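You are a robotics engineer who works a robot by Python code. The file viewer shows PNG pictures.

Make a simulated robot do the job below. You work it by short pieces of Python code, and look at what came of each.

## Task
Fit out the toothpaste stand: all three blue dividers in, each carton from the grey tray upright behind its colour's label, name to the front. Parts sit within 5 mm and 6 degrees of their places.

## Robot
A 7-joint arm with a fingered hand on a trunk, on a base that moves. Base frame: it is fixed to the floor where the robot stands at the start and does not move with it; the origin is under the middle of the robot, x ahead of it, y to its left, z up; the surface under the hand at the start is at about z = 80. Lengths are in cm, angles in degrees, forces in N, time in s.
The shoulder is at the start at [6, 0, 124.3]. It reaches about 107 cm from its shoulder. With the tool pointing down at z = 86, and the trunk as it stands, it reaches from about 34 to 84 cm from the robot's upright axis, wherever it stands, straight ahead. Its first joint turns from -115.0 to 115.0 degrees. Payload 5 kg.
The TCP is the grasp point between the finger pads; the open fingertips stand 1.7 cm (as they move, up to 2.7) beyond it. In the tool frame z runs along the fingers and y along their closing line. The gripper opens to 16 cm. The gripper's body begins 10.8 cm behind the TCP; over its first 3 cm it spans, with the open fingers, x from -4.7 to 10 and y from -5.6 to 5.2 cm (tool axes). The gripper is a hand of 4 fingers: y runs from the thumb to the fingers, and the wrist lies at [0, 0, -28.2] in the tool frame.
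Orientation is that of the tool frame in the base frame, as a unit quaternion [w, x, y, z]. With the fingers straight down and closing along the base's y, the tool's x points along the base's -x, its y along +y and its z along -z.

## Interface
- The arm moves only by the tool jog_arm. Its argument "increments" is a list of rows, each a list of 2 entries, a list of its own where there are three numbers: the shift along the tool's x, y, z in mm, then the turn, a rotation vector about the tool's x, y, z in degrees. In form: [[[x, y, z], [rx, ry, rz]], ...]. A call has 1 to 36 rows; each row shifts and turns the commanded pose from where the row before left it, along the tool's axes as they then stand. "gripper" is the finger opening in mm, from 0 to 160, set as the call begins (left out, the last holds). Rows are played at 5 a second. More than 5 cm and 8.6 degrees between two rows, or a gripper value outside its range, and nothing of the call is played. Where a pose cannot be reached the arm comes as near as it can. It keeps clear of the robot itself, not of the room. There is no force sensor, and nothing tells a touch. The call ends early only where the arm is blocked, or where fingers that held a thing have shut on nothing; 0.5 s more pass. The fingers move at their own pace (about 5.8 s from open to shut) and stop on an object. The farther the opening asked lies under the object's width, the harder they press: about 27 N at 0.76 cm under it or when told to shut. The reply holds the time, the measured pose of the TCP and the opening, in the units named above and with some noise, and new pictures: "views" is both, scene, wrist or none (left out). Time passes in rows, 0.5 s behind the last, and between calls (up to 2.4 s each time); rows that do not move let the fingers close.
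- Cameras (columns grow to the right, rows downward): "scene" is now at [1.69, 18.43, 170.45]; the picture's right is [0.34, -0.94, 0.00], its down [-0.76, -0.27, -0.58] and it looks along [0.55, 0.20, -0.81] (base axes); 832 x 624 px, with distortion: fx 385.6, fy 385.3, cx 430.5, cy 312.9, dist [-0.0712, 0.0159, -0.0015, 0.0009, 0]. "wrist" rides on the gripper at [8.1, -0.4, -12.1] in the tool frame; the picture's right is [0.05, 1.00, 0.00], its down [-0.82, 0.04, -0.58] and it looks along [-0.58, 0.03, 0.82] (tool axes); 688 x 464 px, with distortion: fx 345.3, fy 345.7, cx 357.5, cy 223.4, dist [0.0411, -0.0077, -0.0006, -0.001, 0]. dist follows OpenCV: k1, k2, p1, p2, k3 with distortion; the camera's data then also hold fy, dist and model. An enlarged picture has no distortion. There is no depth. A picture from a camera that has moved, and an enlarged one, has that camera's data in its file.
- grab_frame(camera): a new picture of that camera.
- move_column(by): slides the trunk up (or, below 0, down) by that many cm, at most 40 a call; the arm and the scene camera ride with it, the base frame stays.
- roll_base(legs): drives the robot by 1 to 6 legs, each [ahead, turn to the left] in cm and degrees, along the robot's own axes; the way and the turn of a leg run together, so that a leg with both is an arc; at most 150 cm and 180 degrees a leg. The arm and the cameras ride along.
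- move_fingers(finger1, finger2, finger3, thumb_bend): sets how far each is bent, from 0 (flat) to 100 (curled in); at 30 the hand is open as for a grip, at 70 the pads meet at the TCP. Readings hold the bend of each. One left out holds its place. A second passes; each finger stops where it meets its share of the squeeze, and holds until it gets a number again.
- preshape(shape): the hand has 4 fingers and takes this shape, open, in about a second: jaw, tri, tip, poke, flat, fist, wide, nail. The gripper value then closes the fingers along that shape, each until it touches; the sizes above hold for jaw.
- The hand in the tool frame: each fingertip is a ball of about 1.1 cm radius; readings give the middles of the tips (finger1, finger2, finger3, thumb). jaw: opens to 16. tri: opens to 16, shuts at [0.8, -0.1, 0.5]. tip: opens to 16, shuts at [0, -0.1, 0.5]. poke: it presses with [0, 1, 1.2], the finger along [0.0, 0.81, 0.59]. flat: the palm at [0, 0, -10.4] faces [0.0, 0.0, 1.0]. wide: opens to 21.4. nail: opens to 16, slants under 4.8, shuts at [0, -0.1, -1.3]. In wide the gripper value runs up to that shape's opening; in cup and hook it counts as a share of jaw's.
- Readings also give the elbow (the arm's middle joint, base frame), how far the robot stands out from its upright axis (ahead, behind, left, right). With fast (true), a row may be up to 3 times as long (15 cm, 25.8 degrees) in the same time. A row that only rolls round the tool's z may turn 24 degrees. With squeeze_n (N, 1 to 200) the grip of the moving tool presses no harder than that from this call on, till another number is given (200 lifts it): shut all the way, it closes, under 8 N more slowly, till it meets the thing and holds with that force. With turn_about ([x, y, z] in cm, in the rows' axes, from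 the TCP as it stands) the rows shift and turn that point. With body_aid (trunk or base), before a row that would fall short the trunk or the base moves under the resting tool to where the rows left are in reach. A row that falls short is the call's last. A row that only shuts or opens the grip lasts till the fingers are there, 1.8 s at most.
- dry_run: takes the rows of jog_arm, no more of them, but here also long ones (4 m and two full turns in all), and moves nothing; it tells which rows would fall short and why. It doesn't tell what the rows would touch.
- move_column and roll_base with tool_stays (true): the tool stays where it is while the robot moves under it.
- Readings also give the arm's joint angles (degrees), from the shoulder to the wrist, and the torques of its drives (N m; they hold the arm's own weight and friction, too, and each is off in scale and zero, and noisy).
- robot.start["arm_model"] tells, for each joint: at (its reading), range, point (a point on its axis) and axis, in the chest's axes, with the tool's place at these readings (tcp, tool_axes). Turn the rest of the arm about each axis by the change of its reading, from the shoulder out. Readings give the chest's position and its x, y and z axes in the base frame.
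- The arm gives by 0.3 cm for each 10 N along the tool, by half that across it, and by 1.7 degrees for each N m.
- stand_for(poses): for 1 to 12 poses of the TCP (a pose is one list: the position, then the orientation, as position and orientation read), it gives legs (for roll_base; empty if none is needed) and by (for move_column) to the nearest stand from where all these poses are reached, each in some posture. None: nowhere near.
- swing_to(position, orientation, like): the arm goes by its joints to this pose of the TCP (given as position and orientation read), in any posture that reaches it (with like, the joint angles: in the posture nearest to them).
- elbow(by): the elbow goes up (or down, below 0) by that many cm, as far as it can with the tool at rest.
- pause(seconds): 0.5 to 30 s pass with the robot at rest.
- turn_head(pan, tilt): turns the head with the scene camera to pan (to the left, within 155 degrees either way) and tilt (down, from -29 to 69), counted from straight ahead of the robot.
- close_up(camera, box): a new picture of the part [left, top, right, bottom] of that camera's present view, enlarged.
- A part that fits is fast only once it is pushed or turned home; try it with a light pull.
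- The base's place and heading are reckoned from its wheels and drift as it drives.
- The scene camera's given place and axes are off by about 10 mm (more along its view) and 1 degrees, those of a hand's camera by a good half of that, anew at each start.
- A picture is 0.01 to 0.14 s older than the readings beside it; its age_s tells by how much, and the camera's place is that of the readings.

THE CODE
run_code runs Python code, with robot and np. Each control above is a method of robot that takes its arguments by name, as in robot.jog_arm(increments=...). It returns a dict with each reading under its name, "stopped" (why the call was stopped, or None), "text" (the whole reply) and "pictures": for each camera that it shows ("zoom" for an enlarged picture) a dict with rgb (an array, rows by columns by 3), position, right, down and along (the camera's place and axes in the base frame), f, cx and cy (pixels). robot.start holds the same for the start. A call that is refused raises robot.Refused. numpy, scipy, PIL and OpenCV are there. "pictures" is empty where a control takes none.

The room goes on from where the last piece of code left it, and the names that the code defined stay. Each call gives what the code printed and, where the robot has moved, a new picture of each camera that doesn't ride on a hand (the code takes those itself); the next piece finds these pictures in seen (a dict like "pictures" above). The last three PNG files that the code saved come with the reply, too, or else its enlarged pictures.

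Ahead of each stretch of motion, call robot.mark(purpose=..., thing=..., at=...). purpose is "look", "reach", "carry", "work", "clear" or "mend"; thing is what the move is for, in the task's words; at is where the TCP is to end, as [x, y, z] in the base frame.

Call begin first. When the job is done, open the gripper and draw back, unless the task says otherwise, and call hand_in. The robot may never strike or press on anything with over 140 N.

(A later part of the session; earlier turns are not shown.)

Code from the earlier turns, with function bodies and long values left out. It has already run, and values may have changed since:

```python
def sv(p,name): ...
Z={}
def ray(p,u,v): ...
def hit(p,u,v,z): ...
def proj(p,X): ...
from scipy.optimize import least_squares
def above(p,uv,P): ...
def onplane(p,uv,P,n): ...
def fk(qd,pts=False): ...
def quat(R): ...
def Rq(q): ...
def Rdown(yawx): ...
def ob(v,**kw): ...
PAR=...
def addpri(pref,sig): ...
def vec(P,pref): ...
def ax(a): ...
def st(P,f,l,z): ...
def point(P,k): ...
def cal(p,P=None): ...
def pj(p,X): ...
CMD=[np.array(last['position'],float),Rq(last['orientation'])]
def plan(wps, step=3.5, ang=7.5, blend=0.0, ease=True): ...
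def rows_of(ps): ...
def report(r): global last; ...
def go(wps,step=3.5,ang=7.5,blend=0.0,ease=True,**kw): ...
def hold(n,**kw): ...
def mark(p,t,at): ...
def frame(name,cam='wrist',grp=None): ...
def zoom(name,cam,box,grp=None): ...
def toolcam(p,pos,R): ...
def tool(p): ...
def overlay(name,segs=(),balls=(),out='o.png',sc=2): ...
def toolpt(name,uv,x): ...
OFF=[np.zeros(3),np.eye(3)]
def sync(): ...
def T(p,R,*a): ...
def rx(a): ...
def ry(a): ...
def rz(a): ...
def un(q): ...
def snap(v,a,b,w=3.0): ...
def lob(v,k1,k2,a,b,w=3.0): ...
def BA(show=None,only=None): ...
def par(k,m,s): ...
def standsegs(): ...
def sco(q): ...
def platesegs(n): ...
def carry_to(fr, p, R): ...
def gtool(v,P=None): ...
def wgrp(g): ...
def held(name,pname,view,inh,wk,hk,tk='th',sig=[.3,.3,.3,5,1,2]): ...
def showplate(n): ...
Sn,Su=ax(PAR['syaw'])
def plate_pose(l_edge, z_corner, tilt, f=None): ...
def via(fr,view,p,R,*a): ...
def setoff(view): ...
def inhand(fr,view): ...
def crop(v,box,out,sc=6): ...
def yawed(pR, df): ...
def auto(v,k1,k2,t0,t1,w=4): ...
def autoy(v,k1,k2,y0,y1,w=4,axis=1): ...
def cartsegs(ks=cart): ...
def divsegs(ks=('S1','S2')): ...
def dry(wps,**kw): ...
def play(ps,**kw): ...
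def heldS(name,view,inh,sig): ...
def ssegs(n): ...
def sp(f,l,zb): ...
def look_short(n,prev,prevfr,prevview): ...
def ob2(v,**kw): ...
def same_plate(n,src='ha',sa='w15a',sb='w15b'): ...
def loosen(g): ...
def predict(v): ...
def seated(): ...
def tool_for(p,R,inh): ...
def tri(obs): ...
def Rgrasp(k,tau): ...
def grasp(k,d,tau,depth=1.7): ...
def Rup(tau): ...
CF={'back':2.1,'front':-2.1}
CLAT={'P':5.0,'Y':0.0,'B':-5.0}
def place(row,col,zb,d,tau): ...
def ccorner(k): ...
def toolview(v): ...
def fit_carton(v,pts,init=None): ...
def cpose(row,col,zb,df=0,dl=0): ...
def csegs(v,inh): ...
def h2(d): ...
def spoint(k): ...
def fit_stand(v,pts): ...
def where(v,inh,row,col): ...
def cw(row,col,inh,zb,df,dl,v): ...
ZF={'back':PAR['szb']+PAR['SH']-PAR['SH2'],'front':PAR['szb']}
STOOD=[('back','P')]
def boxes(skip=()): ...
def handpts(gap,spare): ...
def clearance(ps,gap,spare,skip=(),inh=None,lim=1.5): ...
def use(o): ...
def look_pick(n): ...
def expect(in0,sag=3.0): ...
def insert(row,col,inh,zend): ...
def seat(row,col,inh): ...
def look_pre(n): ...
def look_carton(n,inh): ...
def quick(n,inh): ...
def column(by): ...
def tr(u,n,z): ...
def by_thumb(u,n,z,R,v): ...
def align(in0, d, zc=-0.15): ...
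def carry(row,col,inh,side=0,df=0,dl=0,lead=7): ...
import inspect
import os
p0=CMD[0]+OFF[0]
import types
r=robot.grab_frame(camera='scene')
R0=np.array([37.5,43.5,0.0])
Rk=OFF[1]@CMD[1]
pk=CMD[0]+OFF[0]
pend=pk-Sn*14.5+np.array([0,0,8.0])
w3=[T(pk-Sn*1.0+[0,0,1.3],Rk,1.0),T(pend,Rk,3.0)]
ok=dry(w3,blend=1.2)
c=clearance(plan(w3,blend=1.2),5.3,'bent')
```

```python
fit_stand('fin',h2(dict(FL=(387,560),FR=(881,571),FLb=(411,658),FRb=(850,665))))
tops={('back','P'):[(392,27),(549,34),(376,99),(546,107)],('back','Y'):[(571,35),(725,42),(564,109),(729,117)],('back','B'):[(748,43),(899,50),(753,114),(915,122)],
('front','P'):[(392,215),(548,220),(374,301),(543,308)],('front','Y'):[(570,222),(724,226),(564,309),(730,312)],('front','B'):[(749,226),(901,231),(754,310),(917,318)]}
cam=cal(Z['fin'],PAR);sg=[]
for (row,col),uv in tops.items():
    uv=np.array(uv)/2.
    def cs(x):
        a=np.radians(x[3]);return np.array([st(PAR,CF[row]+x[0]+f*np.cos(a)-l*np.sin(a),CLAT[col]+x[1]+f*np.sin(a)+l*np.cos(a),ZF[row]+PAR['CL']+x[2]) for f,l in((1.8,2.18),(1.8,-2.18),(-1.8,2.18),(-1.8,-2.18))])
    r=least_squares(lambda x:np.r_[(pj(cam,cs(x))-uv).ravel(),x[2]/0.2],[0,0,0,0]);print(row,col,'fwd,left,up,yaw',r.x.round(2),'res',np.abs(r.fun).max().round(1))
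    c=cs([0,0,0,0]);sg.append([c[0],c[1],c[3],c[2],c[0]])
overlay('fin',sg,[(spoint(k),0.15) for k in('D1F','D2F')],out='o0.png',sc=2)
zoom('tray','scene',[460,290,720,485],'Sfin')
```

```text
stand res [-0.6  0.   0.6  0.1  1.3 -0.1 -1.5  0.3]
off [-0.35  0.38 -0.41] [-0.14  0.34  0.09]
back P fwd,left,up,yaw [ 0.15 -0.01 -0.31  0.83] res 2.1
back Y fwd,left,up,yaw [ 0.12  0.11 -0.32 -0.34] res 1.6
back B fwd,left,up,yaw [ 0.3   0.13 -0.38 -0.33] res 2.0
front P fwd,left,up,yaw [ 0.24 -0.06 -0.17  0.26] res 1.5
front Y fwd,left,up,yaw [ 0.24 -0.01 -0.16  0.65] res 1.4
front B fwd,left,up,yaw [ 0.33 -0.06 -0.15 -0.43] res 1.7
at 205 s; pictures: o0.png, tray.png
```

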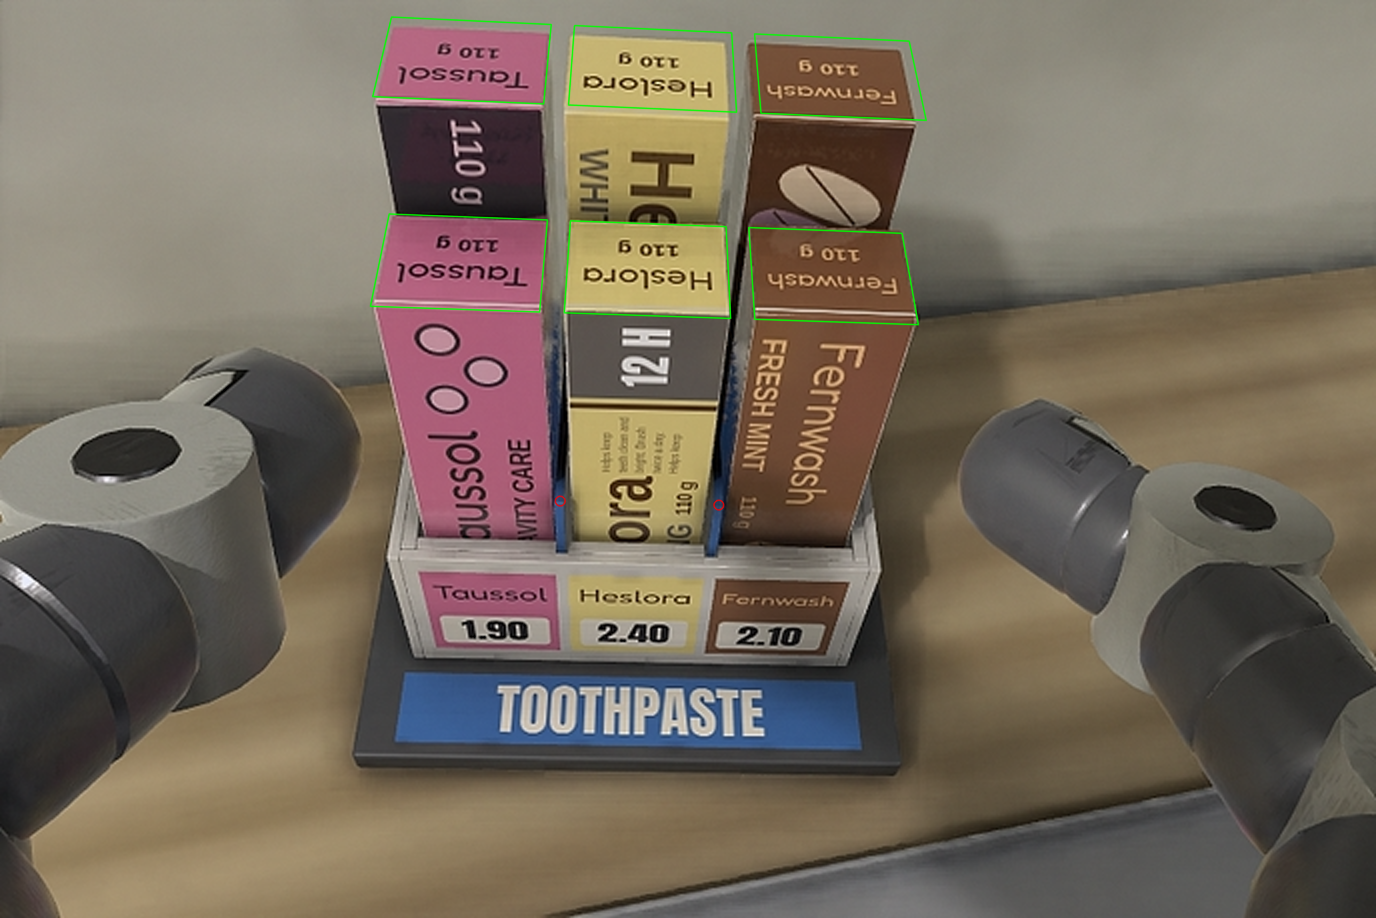

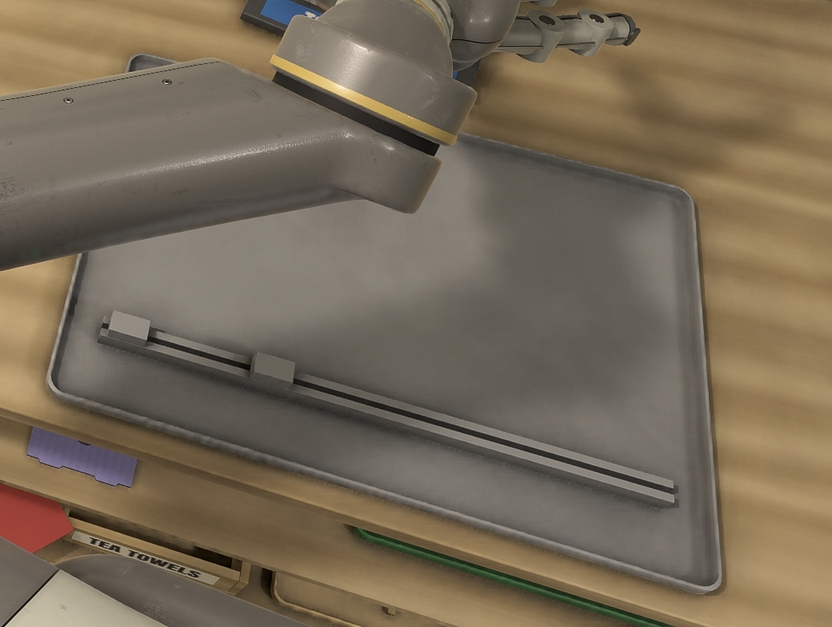

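Request:
hand_in()

```text
Handed in.
```

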